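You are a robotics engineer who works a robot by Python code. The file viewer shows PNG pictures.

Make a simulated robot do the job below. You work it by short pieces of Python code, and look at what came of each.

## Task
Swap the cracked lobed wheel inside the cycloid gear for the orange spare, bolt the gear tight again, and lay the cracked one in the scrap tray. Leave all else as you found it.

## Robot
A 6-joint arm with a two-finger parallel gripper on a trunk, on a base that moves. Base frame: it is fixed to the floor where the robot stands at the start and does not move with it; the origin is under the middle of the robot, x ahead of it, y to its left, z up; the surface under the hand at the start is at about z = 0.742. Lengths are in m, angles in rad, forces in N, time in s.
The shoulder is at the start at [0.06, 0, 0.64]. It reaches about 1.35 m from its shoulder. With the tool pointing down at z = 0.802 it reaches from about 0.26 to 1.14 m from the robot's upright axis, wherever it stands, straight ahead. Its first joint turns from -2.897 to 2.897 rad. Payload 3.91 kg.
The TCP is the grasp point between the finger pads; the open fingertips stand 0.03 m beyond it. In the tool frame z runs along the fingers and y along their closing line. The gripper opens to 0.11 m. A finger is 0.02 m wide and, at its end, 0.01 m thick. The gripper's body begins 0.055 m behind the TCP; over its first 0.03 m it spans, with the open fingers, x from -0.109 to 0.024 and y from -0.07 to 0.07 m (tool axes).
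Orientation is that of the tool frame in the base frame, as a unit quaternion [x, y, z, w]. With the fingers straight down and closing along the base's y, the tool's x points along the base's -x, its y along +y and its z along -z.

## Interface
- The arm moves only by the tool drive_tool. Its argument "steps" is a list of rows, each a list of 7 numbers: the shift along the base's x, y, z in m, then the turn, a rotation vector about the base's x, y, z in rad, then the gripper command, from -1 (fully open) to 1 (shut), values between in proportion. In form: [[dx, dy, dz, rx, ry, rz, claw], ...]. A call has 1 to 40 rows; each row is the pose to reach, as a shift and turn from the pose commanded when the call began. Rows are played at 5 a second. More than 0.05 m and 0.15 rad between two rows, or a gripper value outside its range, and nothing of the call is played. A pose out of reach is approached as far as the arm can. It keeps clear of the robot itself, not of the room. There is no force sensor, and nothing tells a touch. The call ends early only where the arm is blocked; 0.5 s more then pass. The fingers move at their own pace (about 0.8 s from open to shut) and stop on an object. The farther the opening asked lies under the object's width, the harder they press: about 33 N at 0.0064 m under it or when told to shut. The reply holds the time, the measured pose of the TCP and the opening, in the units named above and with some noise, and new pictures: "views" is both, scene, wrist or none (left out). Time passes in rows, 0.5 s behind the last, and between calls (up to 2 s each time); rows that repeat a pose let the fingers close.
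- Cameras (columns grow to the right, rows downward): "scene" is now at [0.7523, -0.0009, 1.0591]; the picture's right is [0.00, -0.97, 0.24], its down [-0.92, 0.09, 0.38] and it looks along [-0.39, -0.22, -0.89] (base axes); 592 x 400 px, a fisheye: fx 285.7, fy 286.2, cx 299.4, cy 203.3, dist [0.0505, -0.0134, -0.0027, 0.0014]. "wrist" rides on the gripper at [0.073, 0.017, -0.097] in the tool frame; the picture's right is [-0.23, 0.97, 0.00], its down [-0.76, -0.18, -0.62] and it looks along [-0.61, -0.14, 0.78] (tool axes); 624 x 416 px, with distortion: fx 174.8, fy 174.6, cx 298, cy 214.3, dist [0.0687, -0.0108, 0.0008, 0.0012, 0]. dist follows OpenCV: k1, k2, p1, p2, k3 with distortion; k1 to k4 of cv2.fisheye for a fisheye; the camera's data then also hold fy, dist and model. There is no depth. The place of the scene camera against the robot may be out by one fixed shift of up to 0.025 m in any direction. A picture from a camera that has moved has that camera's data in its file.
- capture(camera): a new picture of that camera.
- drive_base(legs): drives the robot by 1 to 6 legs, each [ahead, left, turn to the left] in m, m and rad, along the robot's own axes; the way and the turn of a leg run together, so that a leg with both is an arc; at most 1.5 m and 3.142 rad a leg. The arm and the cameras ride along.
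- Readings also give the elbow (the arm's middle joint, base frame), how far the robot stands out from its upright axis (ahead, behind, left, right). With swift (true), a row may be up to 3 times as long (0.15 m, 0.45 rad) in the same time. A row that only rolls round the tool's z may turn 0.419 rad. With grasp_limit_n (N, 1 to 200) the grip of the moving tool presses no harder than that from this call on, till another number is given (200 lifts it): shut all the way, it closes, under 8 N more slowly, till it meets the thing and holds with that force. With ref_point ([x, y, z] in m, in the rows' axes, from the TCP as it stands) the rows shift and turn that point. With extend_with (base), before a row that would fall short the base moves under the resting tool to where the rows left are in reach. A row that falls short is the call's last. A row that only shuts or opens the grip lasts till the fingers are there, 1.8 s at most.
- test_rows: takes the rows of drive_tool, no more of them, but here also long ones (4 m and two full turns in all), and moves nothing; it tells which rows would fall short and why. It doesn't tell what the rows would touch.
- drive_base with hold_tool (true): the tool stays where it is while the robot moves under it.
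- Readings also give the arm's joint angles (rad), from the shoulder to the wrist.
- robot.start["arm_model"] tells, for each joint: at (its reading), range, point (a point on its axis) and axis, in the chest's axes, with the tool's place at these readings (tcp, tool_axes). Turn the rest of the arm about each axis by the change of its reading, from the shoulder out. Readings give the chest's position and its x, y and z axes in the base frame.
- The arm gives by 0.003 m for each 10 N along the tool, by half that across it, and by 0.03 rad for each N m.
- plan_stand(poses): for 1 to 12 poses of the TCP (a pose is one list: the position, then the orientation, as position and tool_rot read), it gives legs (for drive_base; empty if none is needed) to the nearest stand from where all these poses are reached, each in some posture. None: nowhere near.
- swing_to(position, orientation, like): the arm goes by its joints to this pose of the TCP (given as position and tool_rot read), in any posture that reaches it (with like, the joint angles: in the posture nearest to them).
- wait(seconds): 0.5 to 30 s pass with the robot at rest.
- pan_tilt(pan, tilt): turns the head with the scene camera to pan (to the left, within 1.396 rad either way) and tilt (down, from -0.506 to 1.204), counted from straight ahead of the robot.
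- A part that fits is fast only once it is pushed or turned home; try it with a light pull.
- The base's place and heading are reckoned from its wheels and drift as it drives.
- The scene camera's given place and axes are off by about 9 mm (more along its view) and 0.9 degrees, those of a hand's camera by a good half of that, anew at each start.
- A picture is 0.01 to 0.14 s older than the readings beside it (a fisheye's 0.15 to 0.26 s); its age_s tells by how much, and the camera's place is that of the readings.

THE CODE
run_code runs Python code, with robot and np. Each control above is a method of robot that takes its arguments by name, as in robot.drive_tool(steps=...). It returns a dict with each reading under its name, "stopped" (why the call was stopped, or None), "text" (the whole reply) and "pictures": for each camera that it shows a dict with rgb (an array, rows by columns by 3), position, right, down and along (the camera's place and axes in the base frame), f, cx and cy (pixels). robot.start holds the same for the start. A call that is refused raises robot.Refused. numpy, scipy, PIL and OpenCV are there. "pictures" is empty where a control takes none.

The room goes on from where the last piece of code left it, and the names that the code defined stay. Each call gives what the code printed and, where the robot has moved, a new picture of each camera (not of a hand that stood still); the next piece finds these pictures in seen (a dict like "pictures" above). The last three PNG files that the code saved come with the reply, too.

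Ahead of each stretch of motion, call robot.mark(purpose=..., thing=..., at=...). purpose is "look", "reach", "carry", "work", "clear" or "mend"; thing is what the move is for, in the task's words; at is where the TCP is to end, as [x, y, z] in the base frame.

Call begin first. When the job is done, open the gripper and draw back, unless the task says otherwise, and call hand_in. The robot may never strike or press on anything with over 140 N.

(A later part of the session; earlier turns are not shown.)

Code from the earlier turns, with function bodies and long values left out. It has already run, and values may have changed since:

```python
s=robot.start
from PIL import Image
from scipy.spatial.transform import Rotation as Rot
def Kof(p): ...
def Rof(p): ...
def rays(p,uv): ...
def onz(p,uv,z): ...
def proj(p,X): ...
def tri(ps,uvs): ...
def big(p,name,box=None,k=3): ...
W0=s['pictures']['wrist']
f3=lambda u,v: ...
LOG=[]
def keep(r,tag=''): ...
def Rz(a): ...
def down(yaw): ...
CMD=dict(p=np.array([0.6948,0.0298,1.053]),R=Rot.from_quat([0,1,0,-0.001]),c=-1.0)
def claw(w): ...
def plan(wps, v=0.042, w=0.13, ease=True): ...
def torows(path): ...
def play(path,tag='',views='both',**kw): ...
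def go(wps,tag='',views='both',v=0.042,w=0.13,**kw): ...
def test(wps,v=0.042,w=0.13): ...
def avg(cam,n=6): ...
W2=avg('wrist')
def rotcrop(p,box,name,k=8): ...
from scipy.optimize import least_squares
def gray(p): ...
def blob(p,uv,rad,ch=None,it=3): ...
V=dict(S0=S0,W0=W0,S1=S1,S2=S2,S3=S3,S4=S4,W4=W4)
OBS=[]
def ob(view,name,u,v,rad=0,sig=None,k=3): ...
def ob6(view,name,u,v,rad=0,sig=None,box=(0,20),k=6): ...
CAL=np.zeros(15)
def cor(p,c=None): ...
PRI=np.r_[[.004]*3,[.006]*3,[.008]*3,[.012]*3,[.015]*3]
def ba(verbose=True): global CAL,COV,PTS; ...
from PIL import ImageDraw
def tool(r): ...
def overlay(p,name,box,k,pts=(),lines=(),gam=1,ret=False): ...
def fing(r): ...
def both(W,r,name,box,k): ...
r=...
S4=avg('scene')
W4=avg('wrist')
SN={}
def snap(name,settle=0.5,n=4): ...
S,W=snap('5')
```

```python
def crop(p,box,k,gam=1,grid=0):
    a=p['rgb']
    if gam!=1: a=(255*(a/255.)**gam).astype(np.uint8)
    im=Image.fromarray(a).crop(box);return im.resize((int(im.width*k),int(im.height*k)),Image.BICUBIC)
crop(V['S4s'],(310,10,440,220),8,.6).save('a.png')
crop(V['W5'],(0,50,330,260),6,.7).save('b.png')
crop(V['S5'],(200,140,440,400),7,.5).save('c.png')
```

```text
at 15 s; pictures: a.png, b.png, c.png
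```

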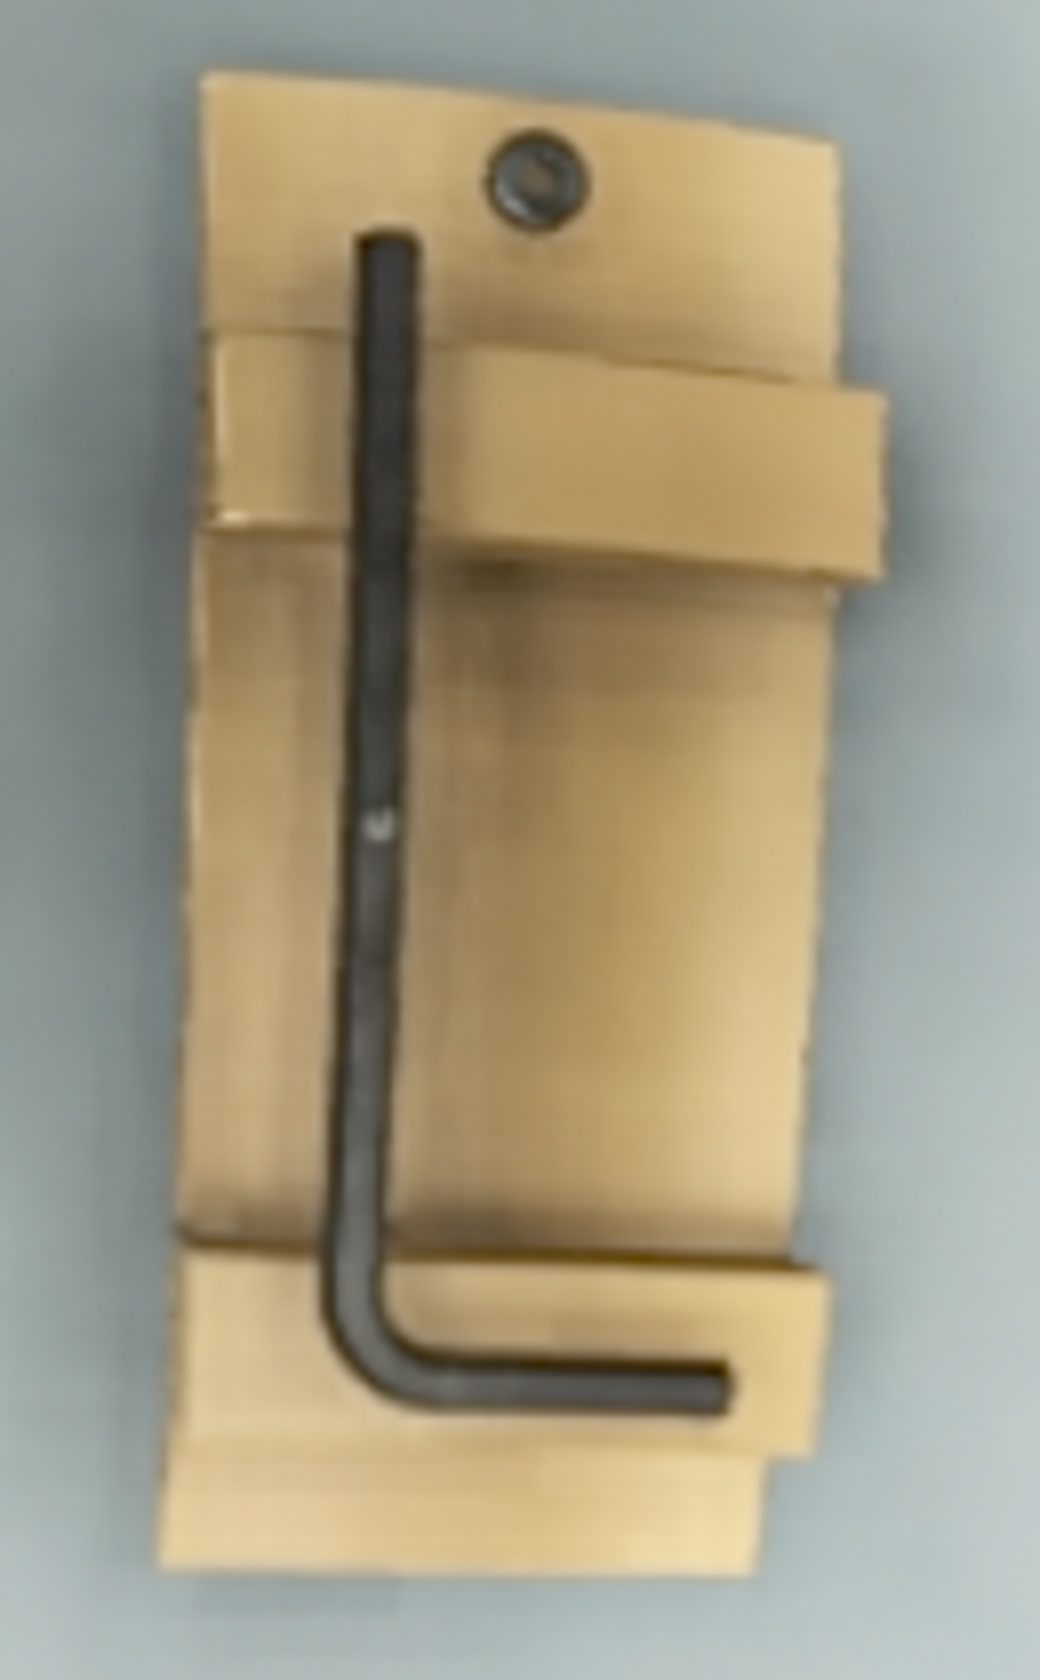

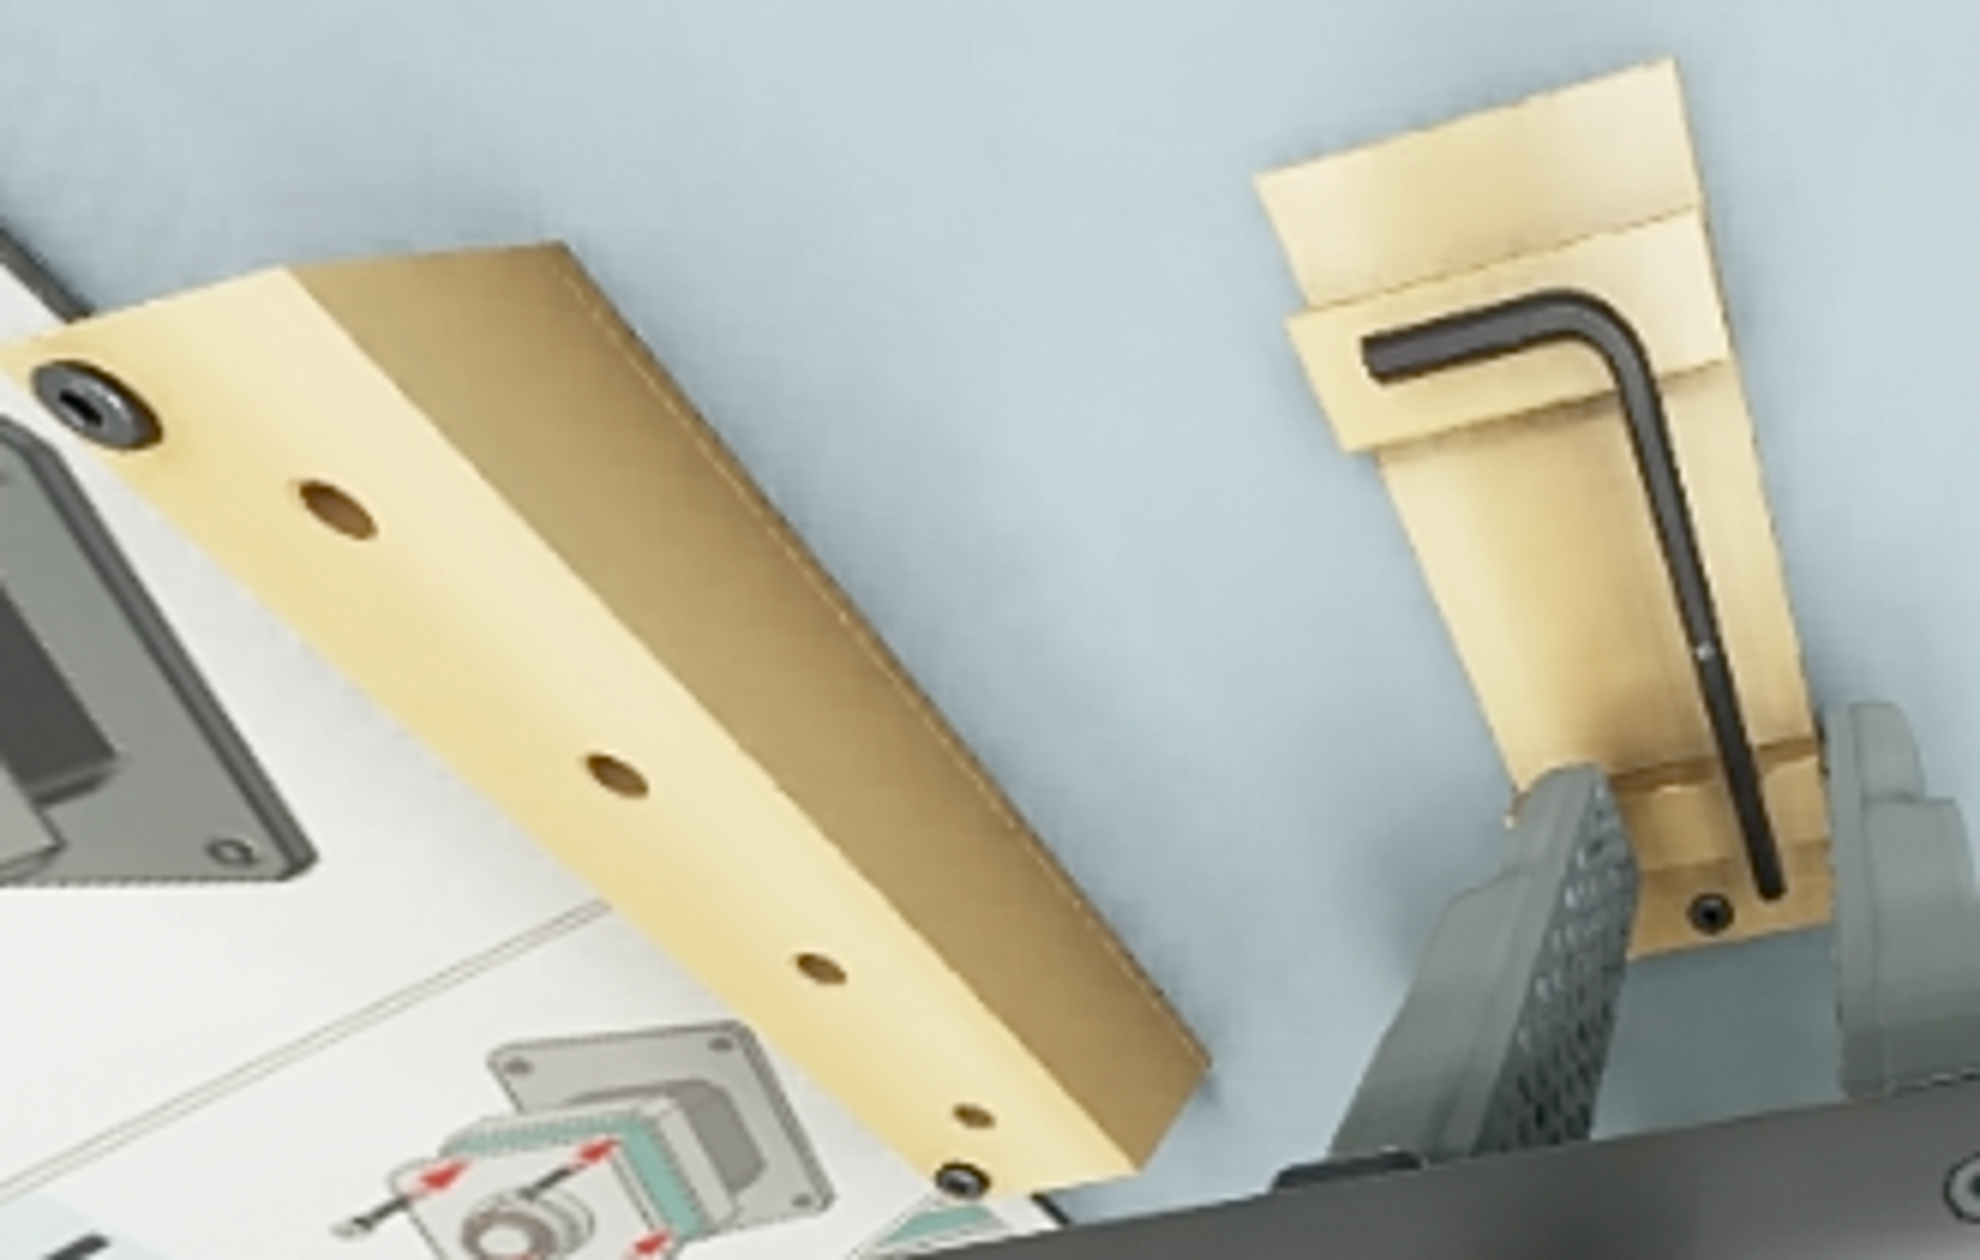

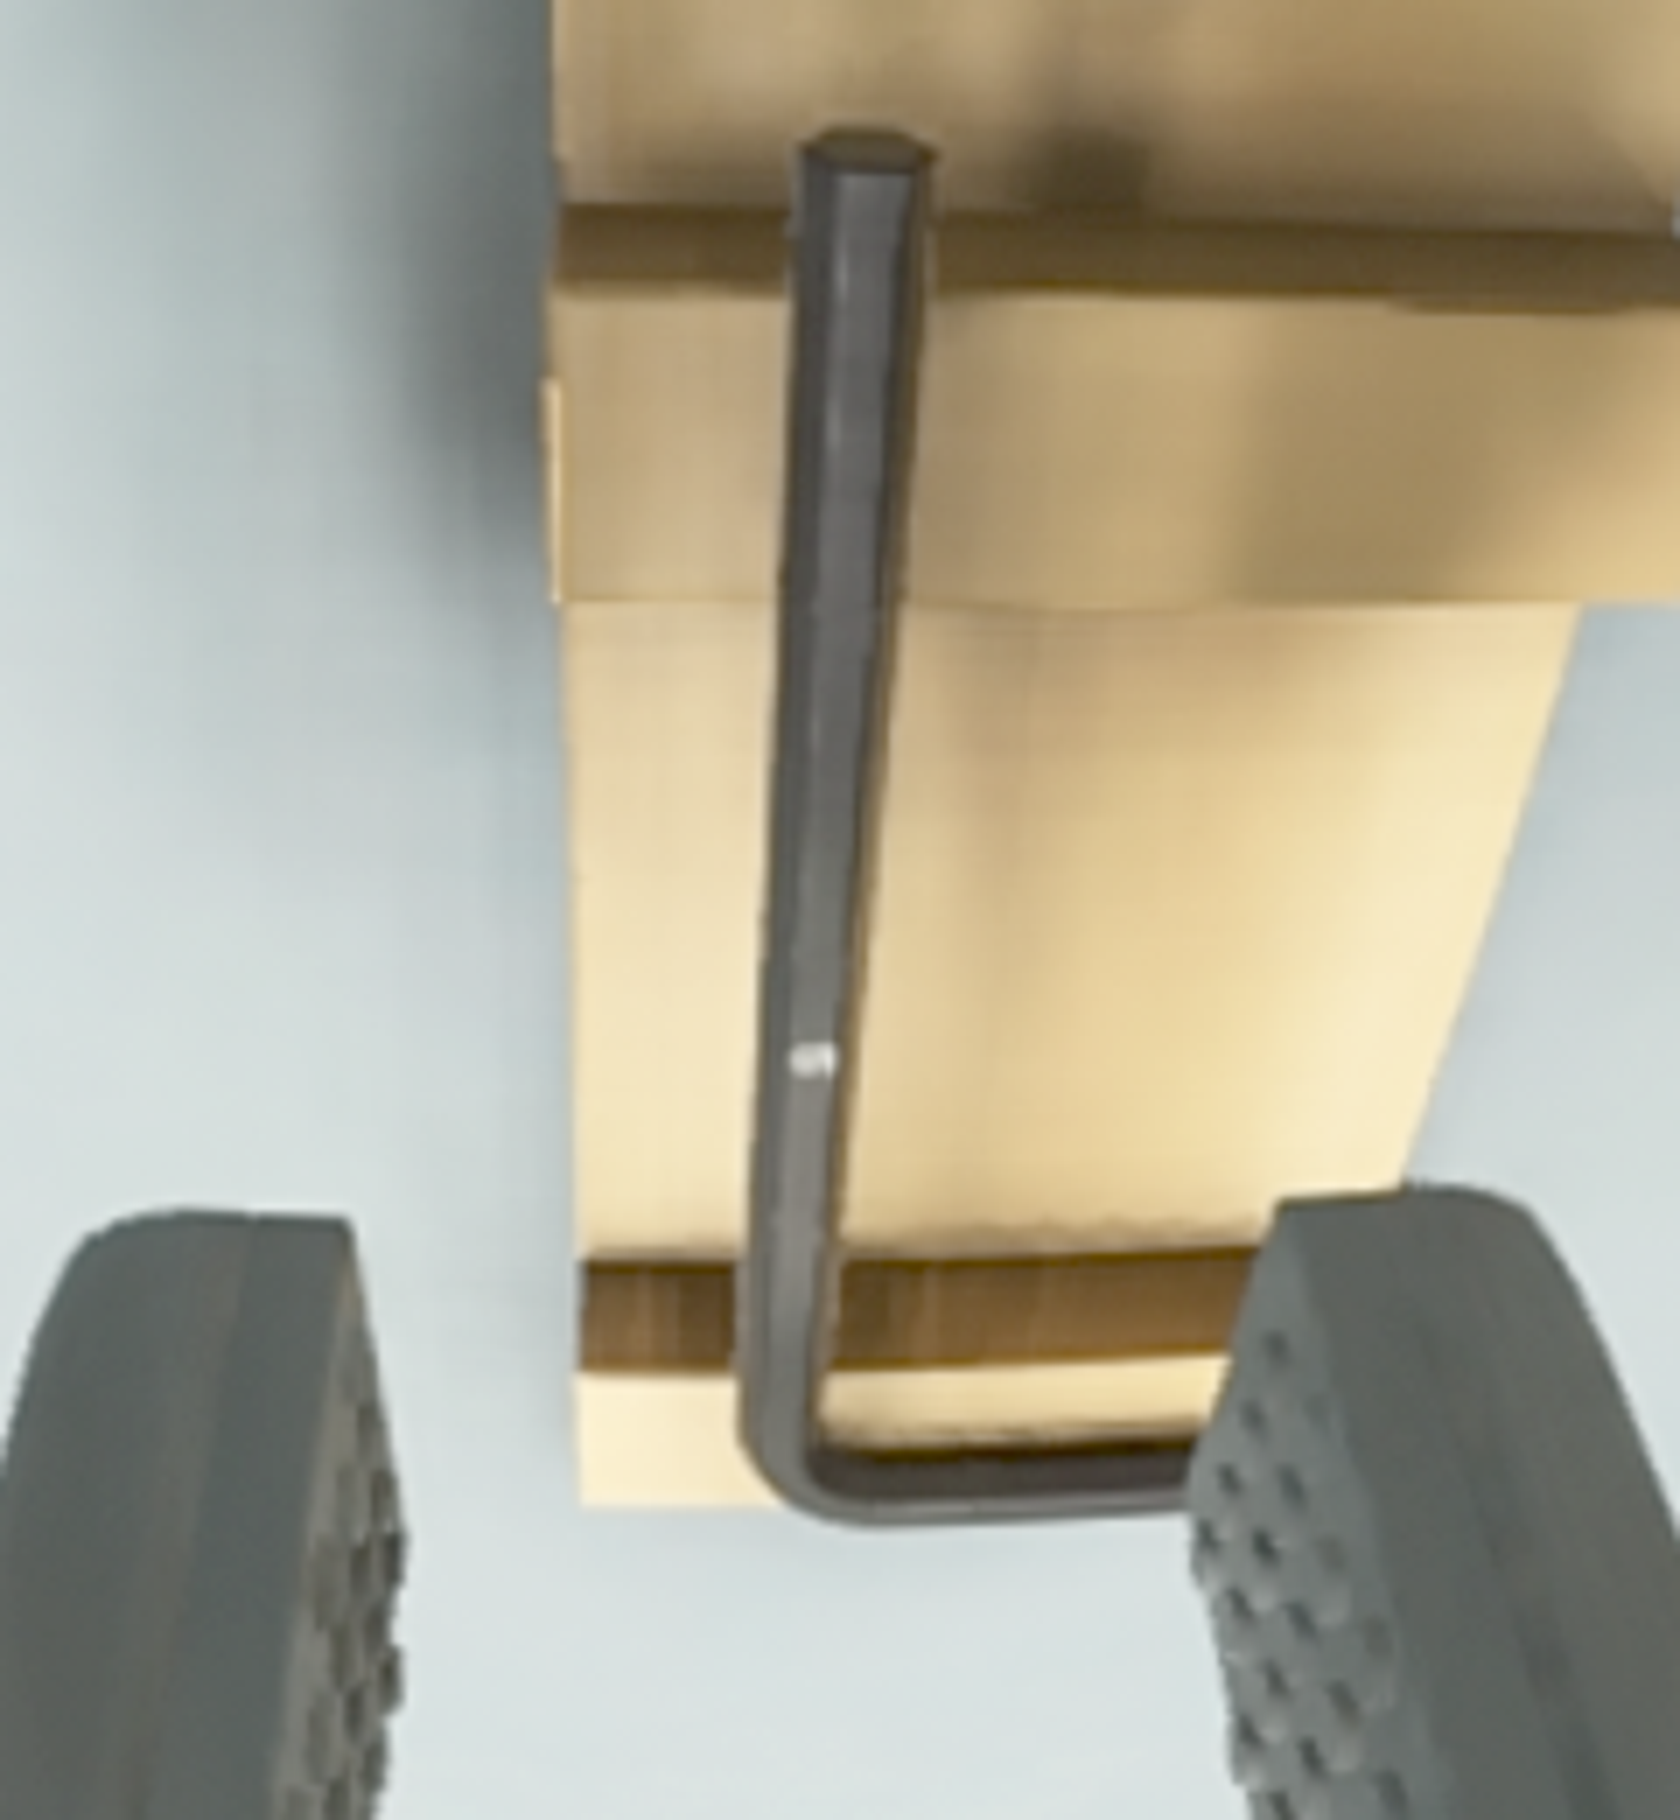

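```python
def obb(view,box,k,d):
    for n,t in d.items(): ob(view,n,t[0]+box[0]*k,t[1]+box[1]*k,t[2] if len(t)>2 else 0,t[3] if len(t)>3 else (None if len(t)>2 and t[2] else 0.4),k)
OBS=[o for o in OBS if o[0]!='W2' and o[1] not in('ktip','kshort')]
# move S4 observations to the settled picture
d4=np.array([376.59,32.66])-[q[2] for q in OBS if q[0]=='S4' and q[1]=='cs'][0];print(d4)
for o in list(OBS):
    if o[0]=='S4' and o[3]==0.25 and o[1]!='cs': OBS.append(('S4s',o[1],blob(V['S4s'],o[2]+d4,7 if o[1][0]=='h' else 2),0.25))
OBS=[(('W4s',)+o[1:] if o[0]=='W4' else o) for o in OBS]
obb('S4s',(310,10),8,dict(cr_c=(201,69),cr_d=(842,141),cr_a=(757,1578),cr_b=(157,1570),cs=(537,182,9),k5=(379,824),r1a=(888,393),r1b=(885,583),r2a=(833,1273),r2b=(816,1457),r2c=(180,1252),ks=(731,1388),kt=(388,232)))
obb('W5',(0,50),6,dict(cr_a=(1253,177),cr_b=(1674,56),cs=(1711,913,5),k5=(1704,652),r2b=(1285,321),r2a=(1345,455),r2c=(1725,357),ks=(1366,357),kt=(1773,897),h3=(337,510,10),h2=(617,776,8),h1=(821,969,6),h0=(973,1116,5),bs1=(963,1180,0,.7),bk1=(287,266),bk2=(1140,1168),bk3=(563,241),bk4=(1213,1066)))
obb('S5',(200,140),7,dict(k5=(812,1059),kt=(868,150),r2c=(577,1372)))
obb('S5',(0,0),3,dict(cr_c=(837,273),cr_d=(1359,309),cs=(1112,360,19),r1a=(1357,552),r1b=(1325,679),bk1=(1577,1123,0,.7),bk3=(1513,1008,0,.7)))
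obb('S4s',(0,0),3,dict(bk1=(1562+3,699-1,0,.7),bk2=(1623+3,101-1,0,.7),bk3=(1489+3,655-1,0,.7),bk4=(1540+3,123-1,0,.7)))
V['W0']['r']=V['S0']['r']=s
for k in ('0','4s','5'):
    p,R=tool(V['W'+k]['r']);print(k,R.inv().apply(V['W'+k]['position']-p),Rot.from_matrix(R.inv().as_matrix()@Rof(V['W'+k])).as_rotvec())
MT=np.array([0.0750,0.0166,-0.0966]);MR=Rot.from_matrix(tool(V['W4s']['r'])[1].inv().as_matrix()@Rof(V['W4s']))
def tpose(W):
    R=Rot.from_matrix(Rof(W))*MR.inv();return np.array(W['position'])-R.apply(MT),R
FO=[]  # (view, x sign, y sign, uv)
def fo(view,box,k,L):
    for xs,ys,u,v in L: FO.append((view,xs,ys,np.array([(u+.5)/k-.5+box[0],(v+.5)/k-.5+box[1]])))
fo('S5',(200,140),7,[(-1,1,349,1219),(-1,-1,1281,1200),(1,-1,1186,1490),(1,1,408,1530)])
fo('W0',(170,140),8,[(1,-1,412,370),(-1,-1,497,516),(1,1,1489,139)])
fo('W4s',(200,140),10,[(1,-1,549,393),(-1,-1,633,582),(1,1,1167,263)])
fo('W5',(180,80),8,[(1,-1,693,780),(-1,-1,749,935),(1,1,996,703)])
LOOSE={'S1','S2','S3','S4'}
FT=np.array([0,0,0.03,0.01,0.]) # finger centre x,y, tip z, half width, gap excess
def ba(verbose=(),sp=.0002,sr=.0003):
    global CAL,PTS,COV,FT,DV
    names=sorted({o[1] for o in OBS if sum(q[1]==o[1] for q in OBS)>1})
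    obs=[o for o in OBS if o[1] in names]
    X0=[tri([cor(V[o[0]]) for o in obs if o[1]==n],[o[2] for o in obs if o[1]==n])[0] for n in names]
    vs=sorted({o[0] for o in obs});idx={v:[i for i,o in enumerate(obs) if o[0]==v] for v in vs}
    gs=sorted({v[1:] for v in vs});sgg=np.array([[.001]*3+[.004]*3 if 'S'+g in LOOSE else [sp]*3+[sr]*3 for g in gs]).ravel()
    pi=np.array([names.index(o[1]) for o in obs]);uv=np.array([o[2] for o in obs]);sg=np.array([o[3] for o in obs]);n0=20+6*len(gs)
    TP={f[0]:tpose(V['W'+f[0][1:]]) for f in FO}
    def f(x):
        X=x[n0:].reshape(-1,3);e=np.zeros((len(obs),2));D=x[20:n0].reshape(-1,6);C={}
        for v in vs:
            d=D[gs.index(v[1:])];C[v]=c=cor(V[v],x[:15]);ctr=np.array(V['S'+v[1:]]['position']);Y=X[pi[idx[v]]]
            e[idx[v]]=proj(c,Y-d[:3]-np.cross(d[3:],Y-ctr))-uv[idx[v]]
        ft=x[15:20];ef=[]
        for v,xs,ys,q in FO:
            p,R=TP[v];w=V[v]['r']['gripper_width']
            ef.append((proj(C[v],p+R.apply([ft[0]+xs*ft[3],ft[1]+ys*(w+ft[4])/2,ft[2]]))[0]-q)/.6)
        return np.r_[(e/sg[:,None]).ravel(),np.ravel(ef),x[:15]/PRI,(ft-[0,0,.03,.01,0])/[.002,.002,.002,.0005,.001],x[20:n0]/sgg]
    so=least_squares(f,np.r_[CAL,FT,np.zeros(6*len(gs)),np.ravel(X0)],loss='soft_l1',f_scale=2,x_scale=.001,max_nfev=40)
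    CAL=so.x[:15];FT=so.x[15:20];PTS=dict(zip(names,so.x[n0:].reshape(-1,3)));COV=np.linalg.inv(so.jac.T@so.jac);DV=dict(zip(gs,so.x[20:n0].reshape(-1,6)))
    e=so.fun[:2*len(obs)].reshape(-1,2)
    print('rms',e.std(),'cost',so.cost);print('cal',CAL*1e3,'ft',FT*1e3);print('sd',np.sqrt(np.diag(COV))[:20]*1e3)
    print('finger',so.fun[2*len(obs):2*len(obs)+2*len(FO)].round(1))
    for g in gs: print(g,(DV[g]*1e3).round(2))
    for o,ee in zip(obs,e):
        if np.abs(ee).max()>2.5: print(o[0],o[1],ee*o[3])
    for n in (names if verbose is True else verbose): print(n,PTS[n])
ba(True)
```

```text
[ 1.2348 -0.5445]
0 [ 0.0749  0.0163 -0.0959] [-0.4777 -0.6042  1.724 ]
4s [ 0.0751  0.0168 -0.097 ] [-0.4773 -0.6042  1.7235]
5 [ 0.0746  0.019  -0.0983] [-0.4765 -0.6074  1.7229]
rms 0.6332994001933941 cost 70.35014655433059
cal [  7.2915   5.8085  -0.6197  -4.6678   1.1526  -6.7715   4.2302  -0.1295 -10.5544  -2.3534  17.2311   3.5908  -7.4481  12.5617  -0.8969] ft [ 0.9815 -2.4142 30.942   9.7769  1.5468]
sd [0.9888 1.4216 1.5589 1.7768 1.617  1.5972 0.6456 0.9685 0.7796 1.707  1.4562 1.6864 0.5482 0.5779 2.034  0.8483 0.8105 1.8717 0.1392 0.2064]
finger [ 0.2  0.1 -0.1 -0.2 -0.1  2.9 -0.8 -1.9 -0.2 -0.3 -0.  -0.1 -0.4  0.3  0.2 -0.1 -0.1  0.6 -0.5 -0.  -0.4 -1.   0.3 -0.6 -0.8  1.8]
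0 [ 0.01 -0.05  0.06 -0.04 -0.01 -0.  ]
1 [-0.35  0.18 -0.51  3.1   0.82 -0.53]
2 [ 0.43  0.27  0.81  5.42 -4.92 -6.14]
3 [ 0.41 -0.23 -0.59 -4.23  1.56 -2.04]
4 [ 0.58  0.21  0.64  0.77 -0.35  0.11]
4s [ 0.    0.07  0.11 -0.01 -0.06  0.13]
5 [-0.05 -0.04 -0.2   0.02  0.09 -0.06]
S1 bs1 [1.2364 0.149 ]
S2 cc2 [-0.1577 -1.6431]
S4s r2c [1.1838 0.6396]
b0 [ 0.5346 -0.1247  0.8402]
b1 [ 0.5456 -0.0585  0.8396]
b2 [ 0.4799 -0.0469  0.8402]
b3 [ 0.4672 -0.1133  0.839 ]
bk1 [ 0.4962 -0.5043  0.7754]
bk2 [ 0.5233 -0.3564  0.7739]
bk3 [ 0.4958 -0.5042  0.7428]
bk4 [ 0.5173 -0.3584  0.7479]
bs1 [ 0.5525 -0.3689  0.7764]
bs2 [ 0.5284 -0.5027  0.7773]
cc1 [ 0.5989 -0.2671  0.7477]
cc2 [ 0.5348 -0.6791  0.7473]
cr_a [ 0.4071 -0.4788  0.7451]
cr_b [ 0.3518 -0.4694  0.7443]
cr_c [ 0.3741 -0.3414  0.7449]
cr_d [ 0.4292 -0.351   0.7448]
cs [ 0.4005 -0.3539  0.7453]
ct1 [ 0.7476 -0.2888  1.0063]
ct2 [ 0.6825 -0.7045  1.0068]
fa [ 0.5531 -0.631   0.7716]
fb [ 0.5717 -0.6336  0.8046]
fc [ 0.5777 -0.5964  0.8045]
fd [ 0.5592 -0.5939  0.7712]
g1 [ 0.546  -0.1524  0.7507]
g2 [ 0.5648 -0.0369  0.7471]
g3 [ 0.4657 -0.0193  0.7458]
h0 [ 0.5378 -0.3809  0.7755]
h1 [ 0.5315 -0.4164  0.7757]
h2 [ 0.5253 -0.4517  0.7758]
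h3 [ 0.5192 -0.4872  0.7757]
k5 [ 0.3757 -0.4071  0.7599]
ks [ 0.4023 -0.4577  0.7545]
kt [ 0.3838 -0.3605  0.7584]
r1a [ 0.4252 -0.3754  0.754 ]
r1b [ 0.4227 -0.3914  0.7543]
r2a [ 0.4126 -0.4491  0.7539]
r2b [ 0.4092 -0.4647  0.7557]
r2c [ 0.357  -0.4399  0.754 ]
spare [ 0.8209 -0.1025  0.7454]
at 15 s; pictures: none, as the robot has not moved
```

```python
AM=s['arm_model'];JI=[0,1,3,4,5,6]
AX=np.array(AM['axis'])[JI];AX/=np.linalg.norm(AX,axis=1)[:,None];PT=np.array(AM['point'])[JI];AT=np.array(AM['at'])[JI];RG=np.array(AM['range'])[JI]
CH=np.array(s['chest position']);CR=Rot.from_matrix(np.array(s['chest axes']).T)
def fk(q,ch=CH,cr=CR):
    p=np.array(AM['tcp']);R=Rot.from_matrix(np.array(AM['tool_axes']).T)
    for i in range(5,-1,-1):
        Q=Rot.from_rotvec(AX[i]*(q[i]-AT[i]));p=PT[i]+Q.apply(p-PT[i]);R=Q*R
    return ch+cr.apply(p),cr*R
def ik(p,R,q0):
    def f(q):
        a,B=fk(q);return np.r_[a-p,0.3*(B*R.inv()).as_rotvec()]
    return least_squares(f,q0,method='lm').x
def qof(r): return np.array(r['joint angles'])[JI]
for k in('0','4s','5'):
    r=V['W'+k]['r'];a,B=fk(qof(r),np.array(r['chest position']),Rot.from_matrix(np.array(r['chest axes']).T));a0,_=fk(qof(r))
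    print(k,'fk',a,'fk0',a0,'read',r['position'],'cam',tpose(V['W'+k])[0],r['chest position'],r['chest axes'])
def frame(x,z):
    x=np.array(x,float);z=np.array(z,float);z/=np.linalg.norm(z);x-=z*(x@z);x/=np.linalg.norm(x)
    return Rot.from_matrix(np.c_[x,np.cross(z,x),z])
Z=np.array([0,0,1.])
KU=np.array([-0.1715,-0.9852,0]);KV=np.array([0.9852,-0.1715,0]);KT=np.array([0.3838,-0.3605,0.7572])
be=np.radians(30);RG_=frame(KU,np.sin(be)*KV-np.cos(be)*Z);PG=KT+0.039*KU-RG_.apply([0,0,0.025])
qg=ik(PG,RG_,qof(V['W5']['r']));print('grasp',PG,qg)
def usepose(b,psi):
    e=np.array([np.cos(psi),np.sin(psi),0]);t=np.cross(Z,e)
    R=frame(-e,np.cos(be)*t-np.sin(be)*Z);return b+0.032*Z+0.0536*e-R.apply([0,0,.025]),R
for start,rng in[(-25,range(-100,41,20)),(185,range(120,261,20))]:
    # walk from the grasp posture
    b=np.array([0.507,-0.086,0.843]);p1,R1=usepose(b,np.radians(start));q=qg.copy()
    for t in np.linspace(0,1,25): q=ik(PG+(p1-PG)*t+Z*.1*np.sin(np.pi*t),Rot.from_rotvec((R1*RG_.inv()).as_rotvec()*t)*RG_,q)
    print(start,np.degrees((R1*RG_.inv()).magnitude()),q)
    for a in rng:
        qq=q.copy()
        for t in np.linspace(start,a,8): qq=ik(*usepose(b,np.radians(t)),qq)
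        print('  ',a,qq.round(2))
```

```text
0 fk [0.692  0.0298 1.0564] fk0 [0.692  0.0298 1.0564] read [0.6948, 0.0298, 1.053] cam [0.6949 0.0295 1.0523] [0.0628, 0.0002, 0.6401] [[1.0, 0.0, -0.0033], [0.0, 1.0, -0.0001], [0.0033, 0.0001, 1.0]]
4s fk [ 0.3266 -0.4905  0.9308] fk0 [ 0.3277 -0.4887  0.9314] read [0.3289, -0.4892, 0.9276] cam [ 0.3287 -0.4893  0.928 ] [0.0621, -0.0012, 0.6399] [[1.0, 0.0, -0.0018], [0.0, 1.0, 0.0016], [0.0018, -0.0016, 1.0]]
5 fk [ 0.3745 -0.3955  0.8194] fk0 [ 0.3754 -0.3941  0.8197] read [0.3754, -0.3952, 0.817] cam [ 0.3734 -0.3943  0.8188] [0.0621, -0.001, 0.6399] [[1.0, 0.0, -0.0019], [0.0, 1.0, 0.0012], [0.0019, -0.0012, 1.0]]
grasp [ 0.3648 -0.3968  0.7789] [ 1.0791 -0.1511  2.3358  0.6385  0.7216 -2.9152]
-25 129.0845355557346 [ 0.6138 -0.0592  2.1776  1.0346  1.4407 -0.5595]
   -100 [ 0.41 -0.52  2.52  1.12  0.23  0.35]
   -80 [ 0.59 -0.41  2.46  1.32  0.67 -0.13]
   -60 [ 0.66 -0.28  2.37  1.25  1.01 -0.32]
   -40 [ 0.65 -0.15  2.26  1.13  1.27 -0.46]
   -20 [ 0.6  -0.03  2.15  1.    1.49 -0.59]
   0 [ 0.52  0.06  2.05  0.86  1.68 -0.72]
   20 [ 0.42  0.13  1.96  0.7   1.85 -0.87]
   40 [ 0.32  0.17  1.91  0.52  1.98 -1.05]
185 128.9290178512546 [-0.2794 -0.2553  2.3551 -1.0261  1.461  -2.5918]
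   120 [-0.1   0.09  2.01 -0.4   2.01 -1.97]
   140 [-0.19  0.01  2.11 -0.62  1.89 -2.18]
   160 [-0.25 -0.1   2.22 -0.81  1.73 -2.36]
   180 [-0.28 -0.22  2.33 -0.98  1.52 -2.55]
   200 [-0.25 -0.36  2.43 -1.14  1.25 -2.74]
   220 [-0.12 -0.48  2.5  -1.25  0.87 -2.97]
   240 [ 0.13 -0.55  2.54 -1.2   0.36 -3.34]
   260 [ 0.41 -0.52  2.52  1.12  0.23 -5.94]
at 15 s; pictures: none, as the robot has not moved
```

```python
pre=PG-RG_.apply([0,0,0.014])
wp=[(pre,RG_,claw(0.013))]
test(wp)
robot.mark(purpose='reach',thing='hex key',at=list(PG))
go(wp,'pre key',views=None,v=0.02,w=0.1)
S,W=snap('6',1.0)
print(tpose(W)[0]-CMD['p'])
crop(S,(0,0,592,400),3,.6).save('a.png');crop(W,(180,80,420,260),8,.7).save('b.png')
```

```text
every row is in reach
6 pre key t 17.0 pos [0.3575, -0.3952, 0.7928] rot [-0.623, 0.738, -0.197, 0.165] w 0.0133 stopped None
   err [-0.0004  0.0004  0.0018] [-0.0013  0.0038  0.0032] q [1.094, -0.176, 0.0, 2.325, 0.614, 0.757, -2.901]
6 t 18.0 [0.3573, -0.3954, 0.7926] err mm [-0.6002  0.1786  1.6251] mrad [0.6752 2.2511 0.9136] w 0.0133 [1.094, -0.175, 0.0, 2.325, 0.616, 0.759, -2.901]
[-0.0032  0.0003  0.0014]
at 18 s; pictures: scene, wrist, a.png, b.png
```

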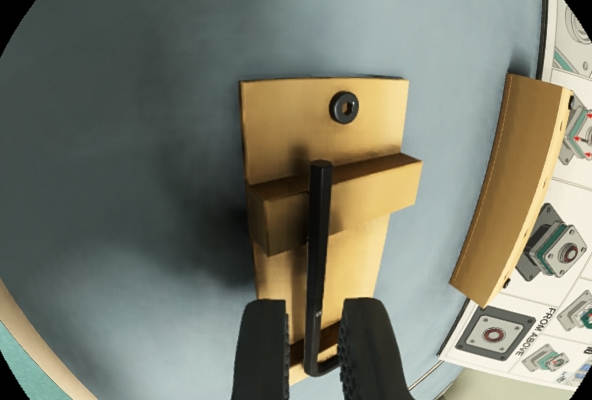

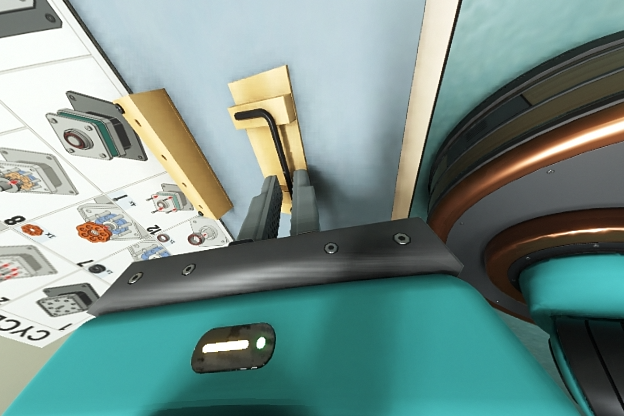

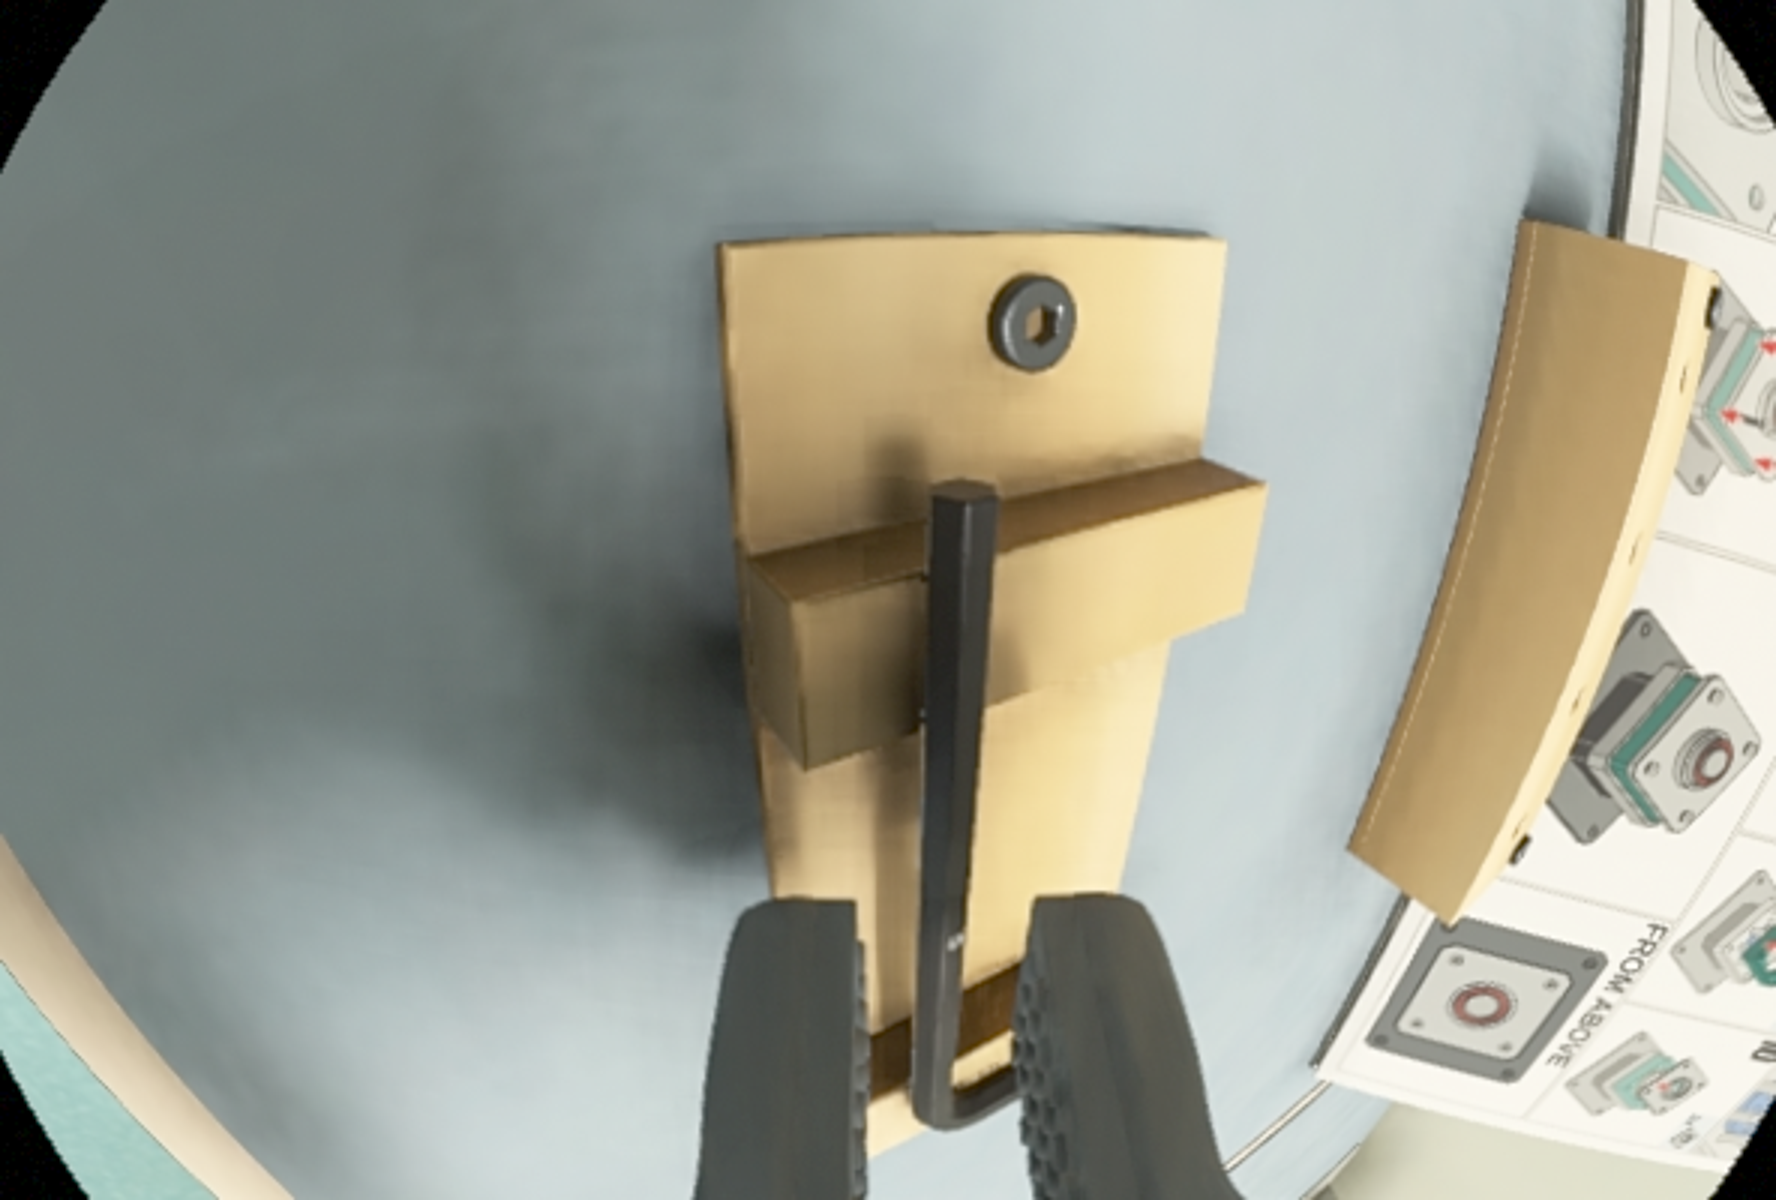

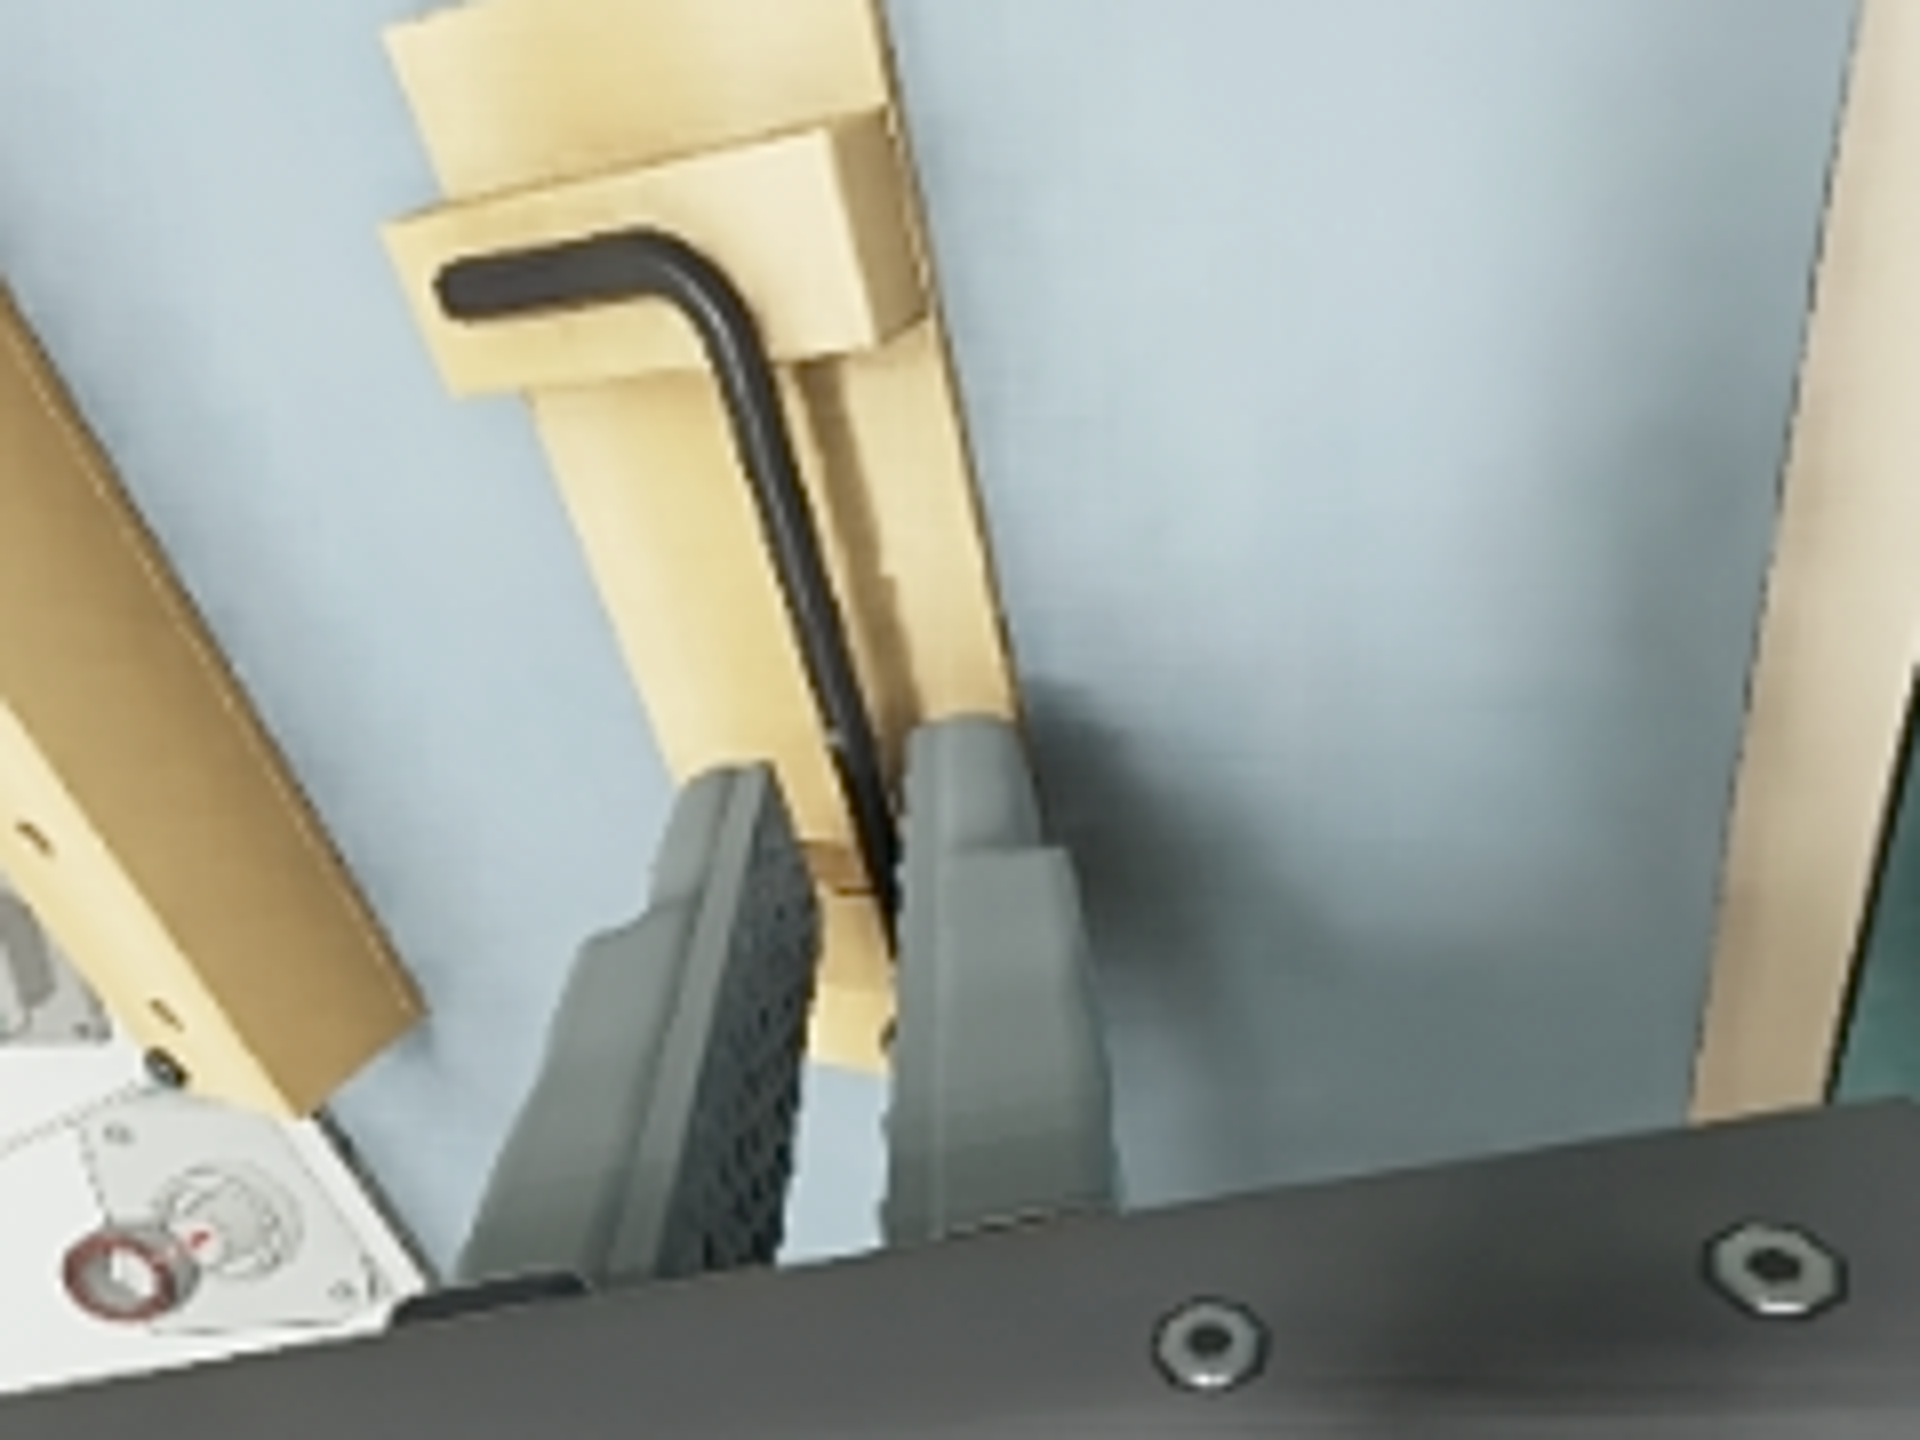

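```python
obb('S6',(0,0),3,dict(cr_c=(725,243),cr_d=(1227,239),r1a=(1267,485),r1b=(1244,611),kt=(965,492),k5=(955,941),bk1=(1452,927),bk3=(1349,848),bk4=(1520,217),bk2=(1685,261,0,.8),cc2=(1316,1069,0,.7),fd=(1457,960,2),fa=(1417,1023,2),fb=(1528,1048,2),fc=(1551,985,2)))
obb('W6',(180,80),8,dict(cr_a=(381,27),r2b=(381,225),r2a=(456,395),r2c=(872,349),k5=(837,740,0,.6),bk2=(303,1118),bk4=(431,1015),h1=(33,837,4),h0=(165,1014,4)))
fo('S6',(0,0),3,[(-1,1,856,902),(-1,-1,1035,897)])
fo('W6',(180,80),8,[(1,-1,766,762),(1,1,909,729)])
FO=[f for f in FO if not(f[0]=='S5' and f[1]==1)]
ba(['kt','k5','ks','cr_a','cr_b','cr_c','cr_d','r1a','r1b','r2a','r2b','r2c','bk1','bk3','b0','b1','b2','b3'])
p6,R6=tpose(W)
for n in('kt','k5','ks','cr_c'): print(n,R6.inv().apply(PTS[n]-p6))
```

```text
rms 1.552735618051285 cost 151.67543058610815
cal [  6.4058   5.4967  -1.5649  -3.6771   2.3418  -9.5604   3.5903   1.1518 -10.0236  -2.7444  18.9674   1.1709  -6.5191  12.5382  -0.1257] ft [ 2.3462 -2.8488 29.7581  9.7849  1.4018]
sd [0.7209 0.8364 0.6903 1.4505 1.3712 1.5653 0.4855 0.6866 0.5577 1.1046 1.2254 1.4783 0.3612 0.4968 0.2908 0.8347 0.5874 0.5518 0.1782 0.1816]
finger [ 0.4  1.6 -0.5  1.7 -0.7 -0.5 -0.5 -0.   0.1  0.7  0.  -0.2 -0.2  0.8 -0.3  0.2 -0.4 -1.1  0.2 -0.4 -0.7  1.9 -0.7 -2.5  0.2 -1.5  0.7 -0.7  0.3
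  0.1]
0 [ 0.05 -0.06  0.07 -0.08 -0.01  0.03]
1 [-0.41 -0.03 -0.18  3.47 -0.68  1.12]
2 [ 0.37  0.66  1.07  7.79 -4.84 -3.85]
3 [-0.28 -0.04  0.   -2.48  3.08 -0.04]
4 [0.9  0.07 0.62 1.82 0.33 0.47]
4s [ 0.2   0.16 -0.01  0.09 -0.05  0.19]
5 [-0.1  -0.02 -0.   -0.02  0.11  0.02]
6 [-0.15 -0.1  -0.12 -0.06 -0.05 -0.18]
S1 bs1 [1.2537 0.1562]
S2 cc2 [-0.0865 -1.8203]
S4s r2c [1.3293 0.4995]
W5 bk4 [ 0.1269 -1.0712]
S6 fb [-6.3044  0.2136]
kt [ 0.3839 -0.3619  0.7592]
k5 [ 0.3761 -0.4082  0.7612]
ks [ 0.4028 -0.4588  0.7551]
cr_a [ 0.4076 -0.4798  0.7459]
cr_b [ 0.3524 -0.4707  0.7449]
cr_c [ 0.3743 -0.3427  0.7465]
cr_d [ 0.4293 -0.3522  0.7458]
r1a [ 0.4252 -0.3767  0.7555]
r1b [ 0.4229 -0.3925  0.7556]
r2a [ 0.413  -0.4501  0.7548]
r2b [ 0.41   -0.4657  0.7557]
r2c [ 0.3575 -0.4409  0.7556]
bk1 [ 0.4958 -0.5047  0.7773]
bk3 [ 0.4965 -0.5048  0.744 ]
b0 [ 0.5329 -0.1257  0.8397]
b1 [ 0.5435 -0.0592  0.8386]
b2 [ 0.4772 -0.0477  0.8393]
b3 [ 0.465  -0.1145  0.8385]
kt [-0.0378 -0.0037  0.0403]
k5 [ 0.0092 -0.0047  0.0386]
ks [ 0.0546 -0.032   0.0612]
cr_c [-0.0551  0.0136  0.045 ]
at 18 s; pictures: none, as the robot has not moved
```

```python
OBS=[o for o in OBS if not(o[0]=='S6' and o[1]=='fb')]
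pg=CMD['p']+RG_.apply([0,-0.0007,0.0160])
robot.mark(purpose='reach',thing='hex key',at=list(pg))
go([(pg,None,None,0.006),(None,None,None),(None,None,None),(None,None,1.0),(None,None,1.0)],'grip key',views=None)
KEYGRASP=dict(CMD)
S,W=snap('7',0.5)
print(R6.inv().apply(tpose(W)[0]-p6))
crop(S,(150,50,450,400),4,.6).save('a.png');crop(W,(200,80,360,260),8,.7).save('b.png')
```

```text
7 grip key t 19.6 pos [0.3651, -0.3963, 0.7788] rot [-0.621, 0.739, -0.2, 0.168] w 0.0043 stopped None
   err [-0.0013  0.0008  0.0013] [-0.0009 -0.0048 -0.0008] q [1.08, -0.155, 0.0, 2.335, 0.642, 0.724, -2.916]
7 t 20.1 [0.3651, -0.3963, 0.7788] err mm [-1.279   0.7545  1.3315] mrad [ 0.5379 -3.5904 -0.4393] w 0.0043 [1.08, -0.155, 0.0, 2.335, 0.641, 0.724, -2.916]
[-0.0017 -0.0002  0.0161]
at 20 s; pictures: scene, wrist, a.png, b.png
```

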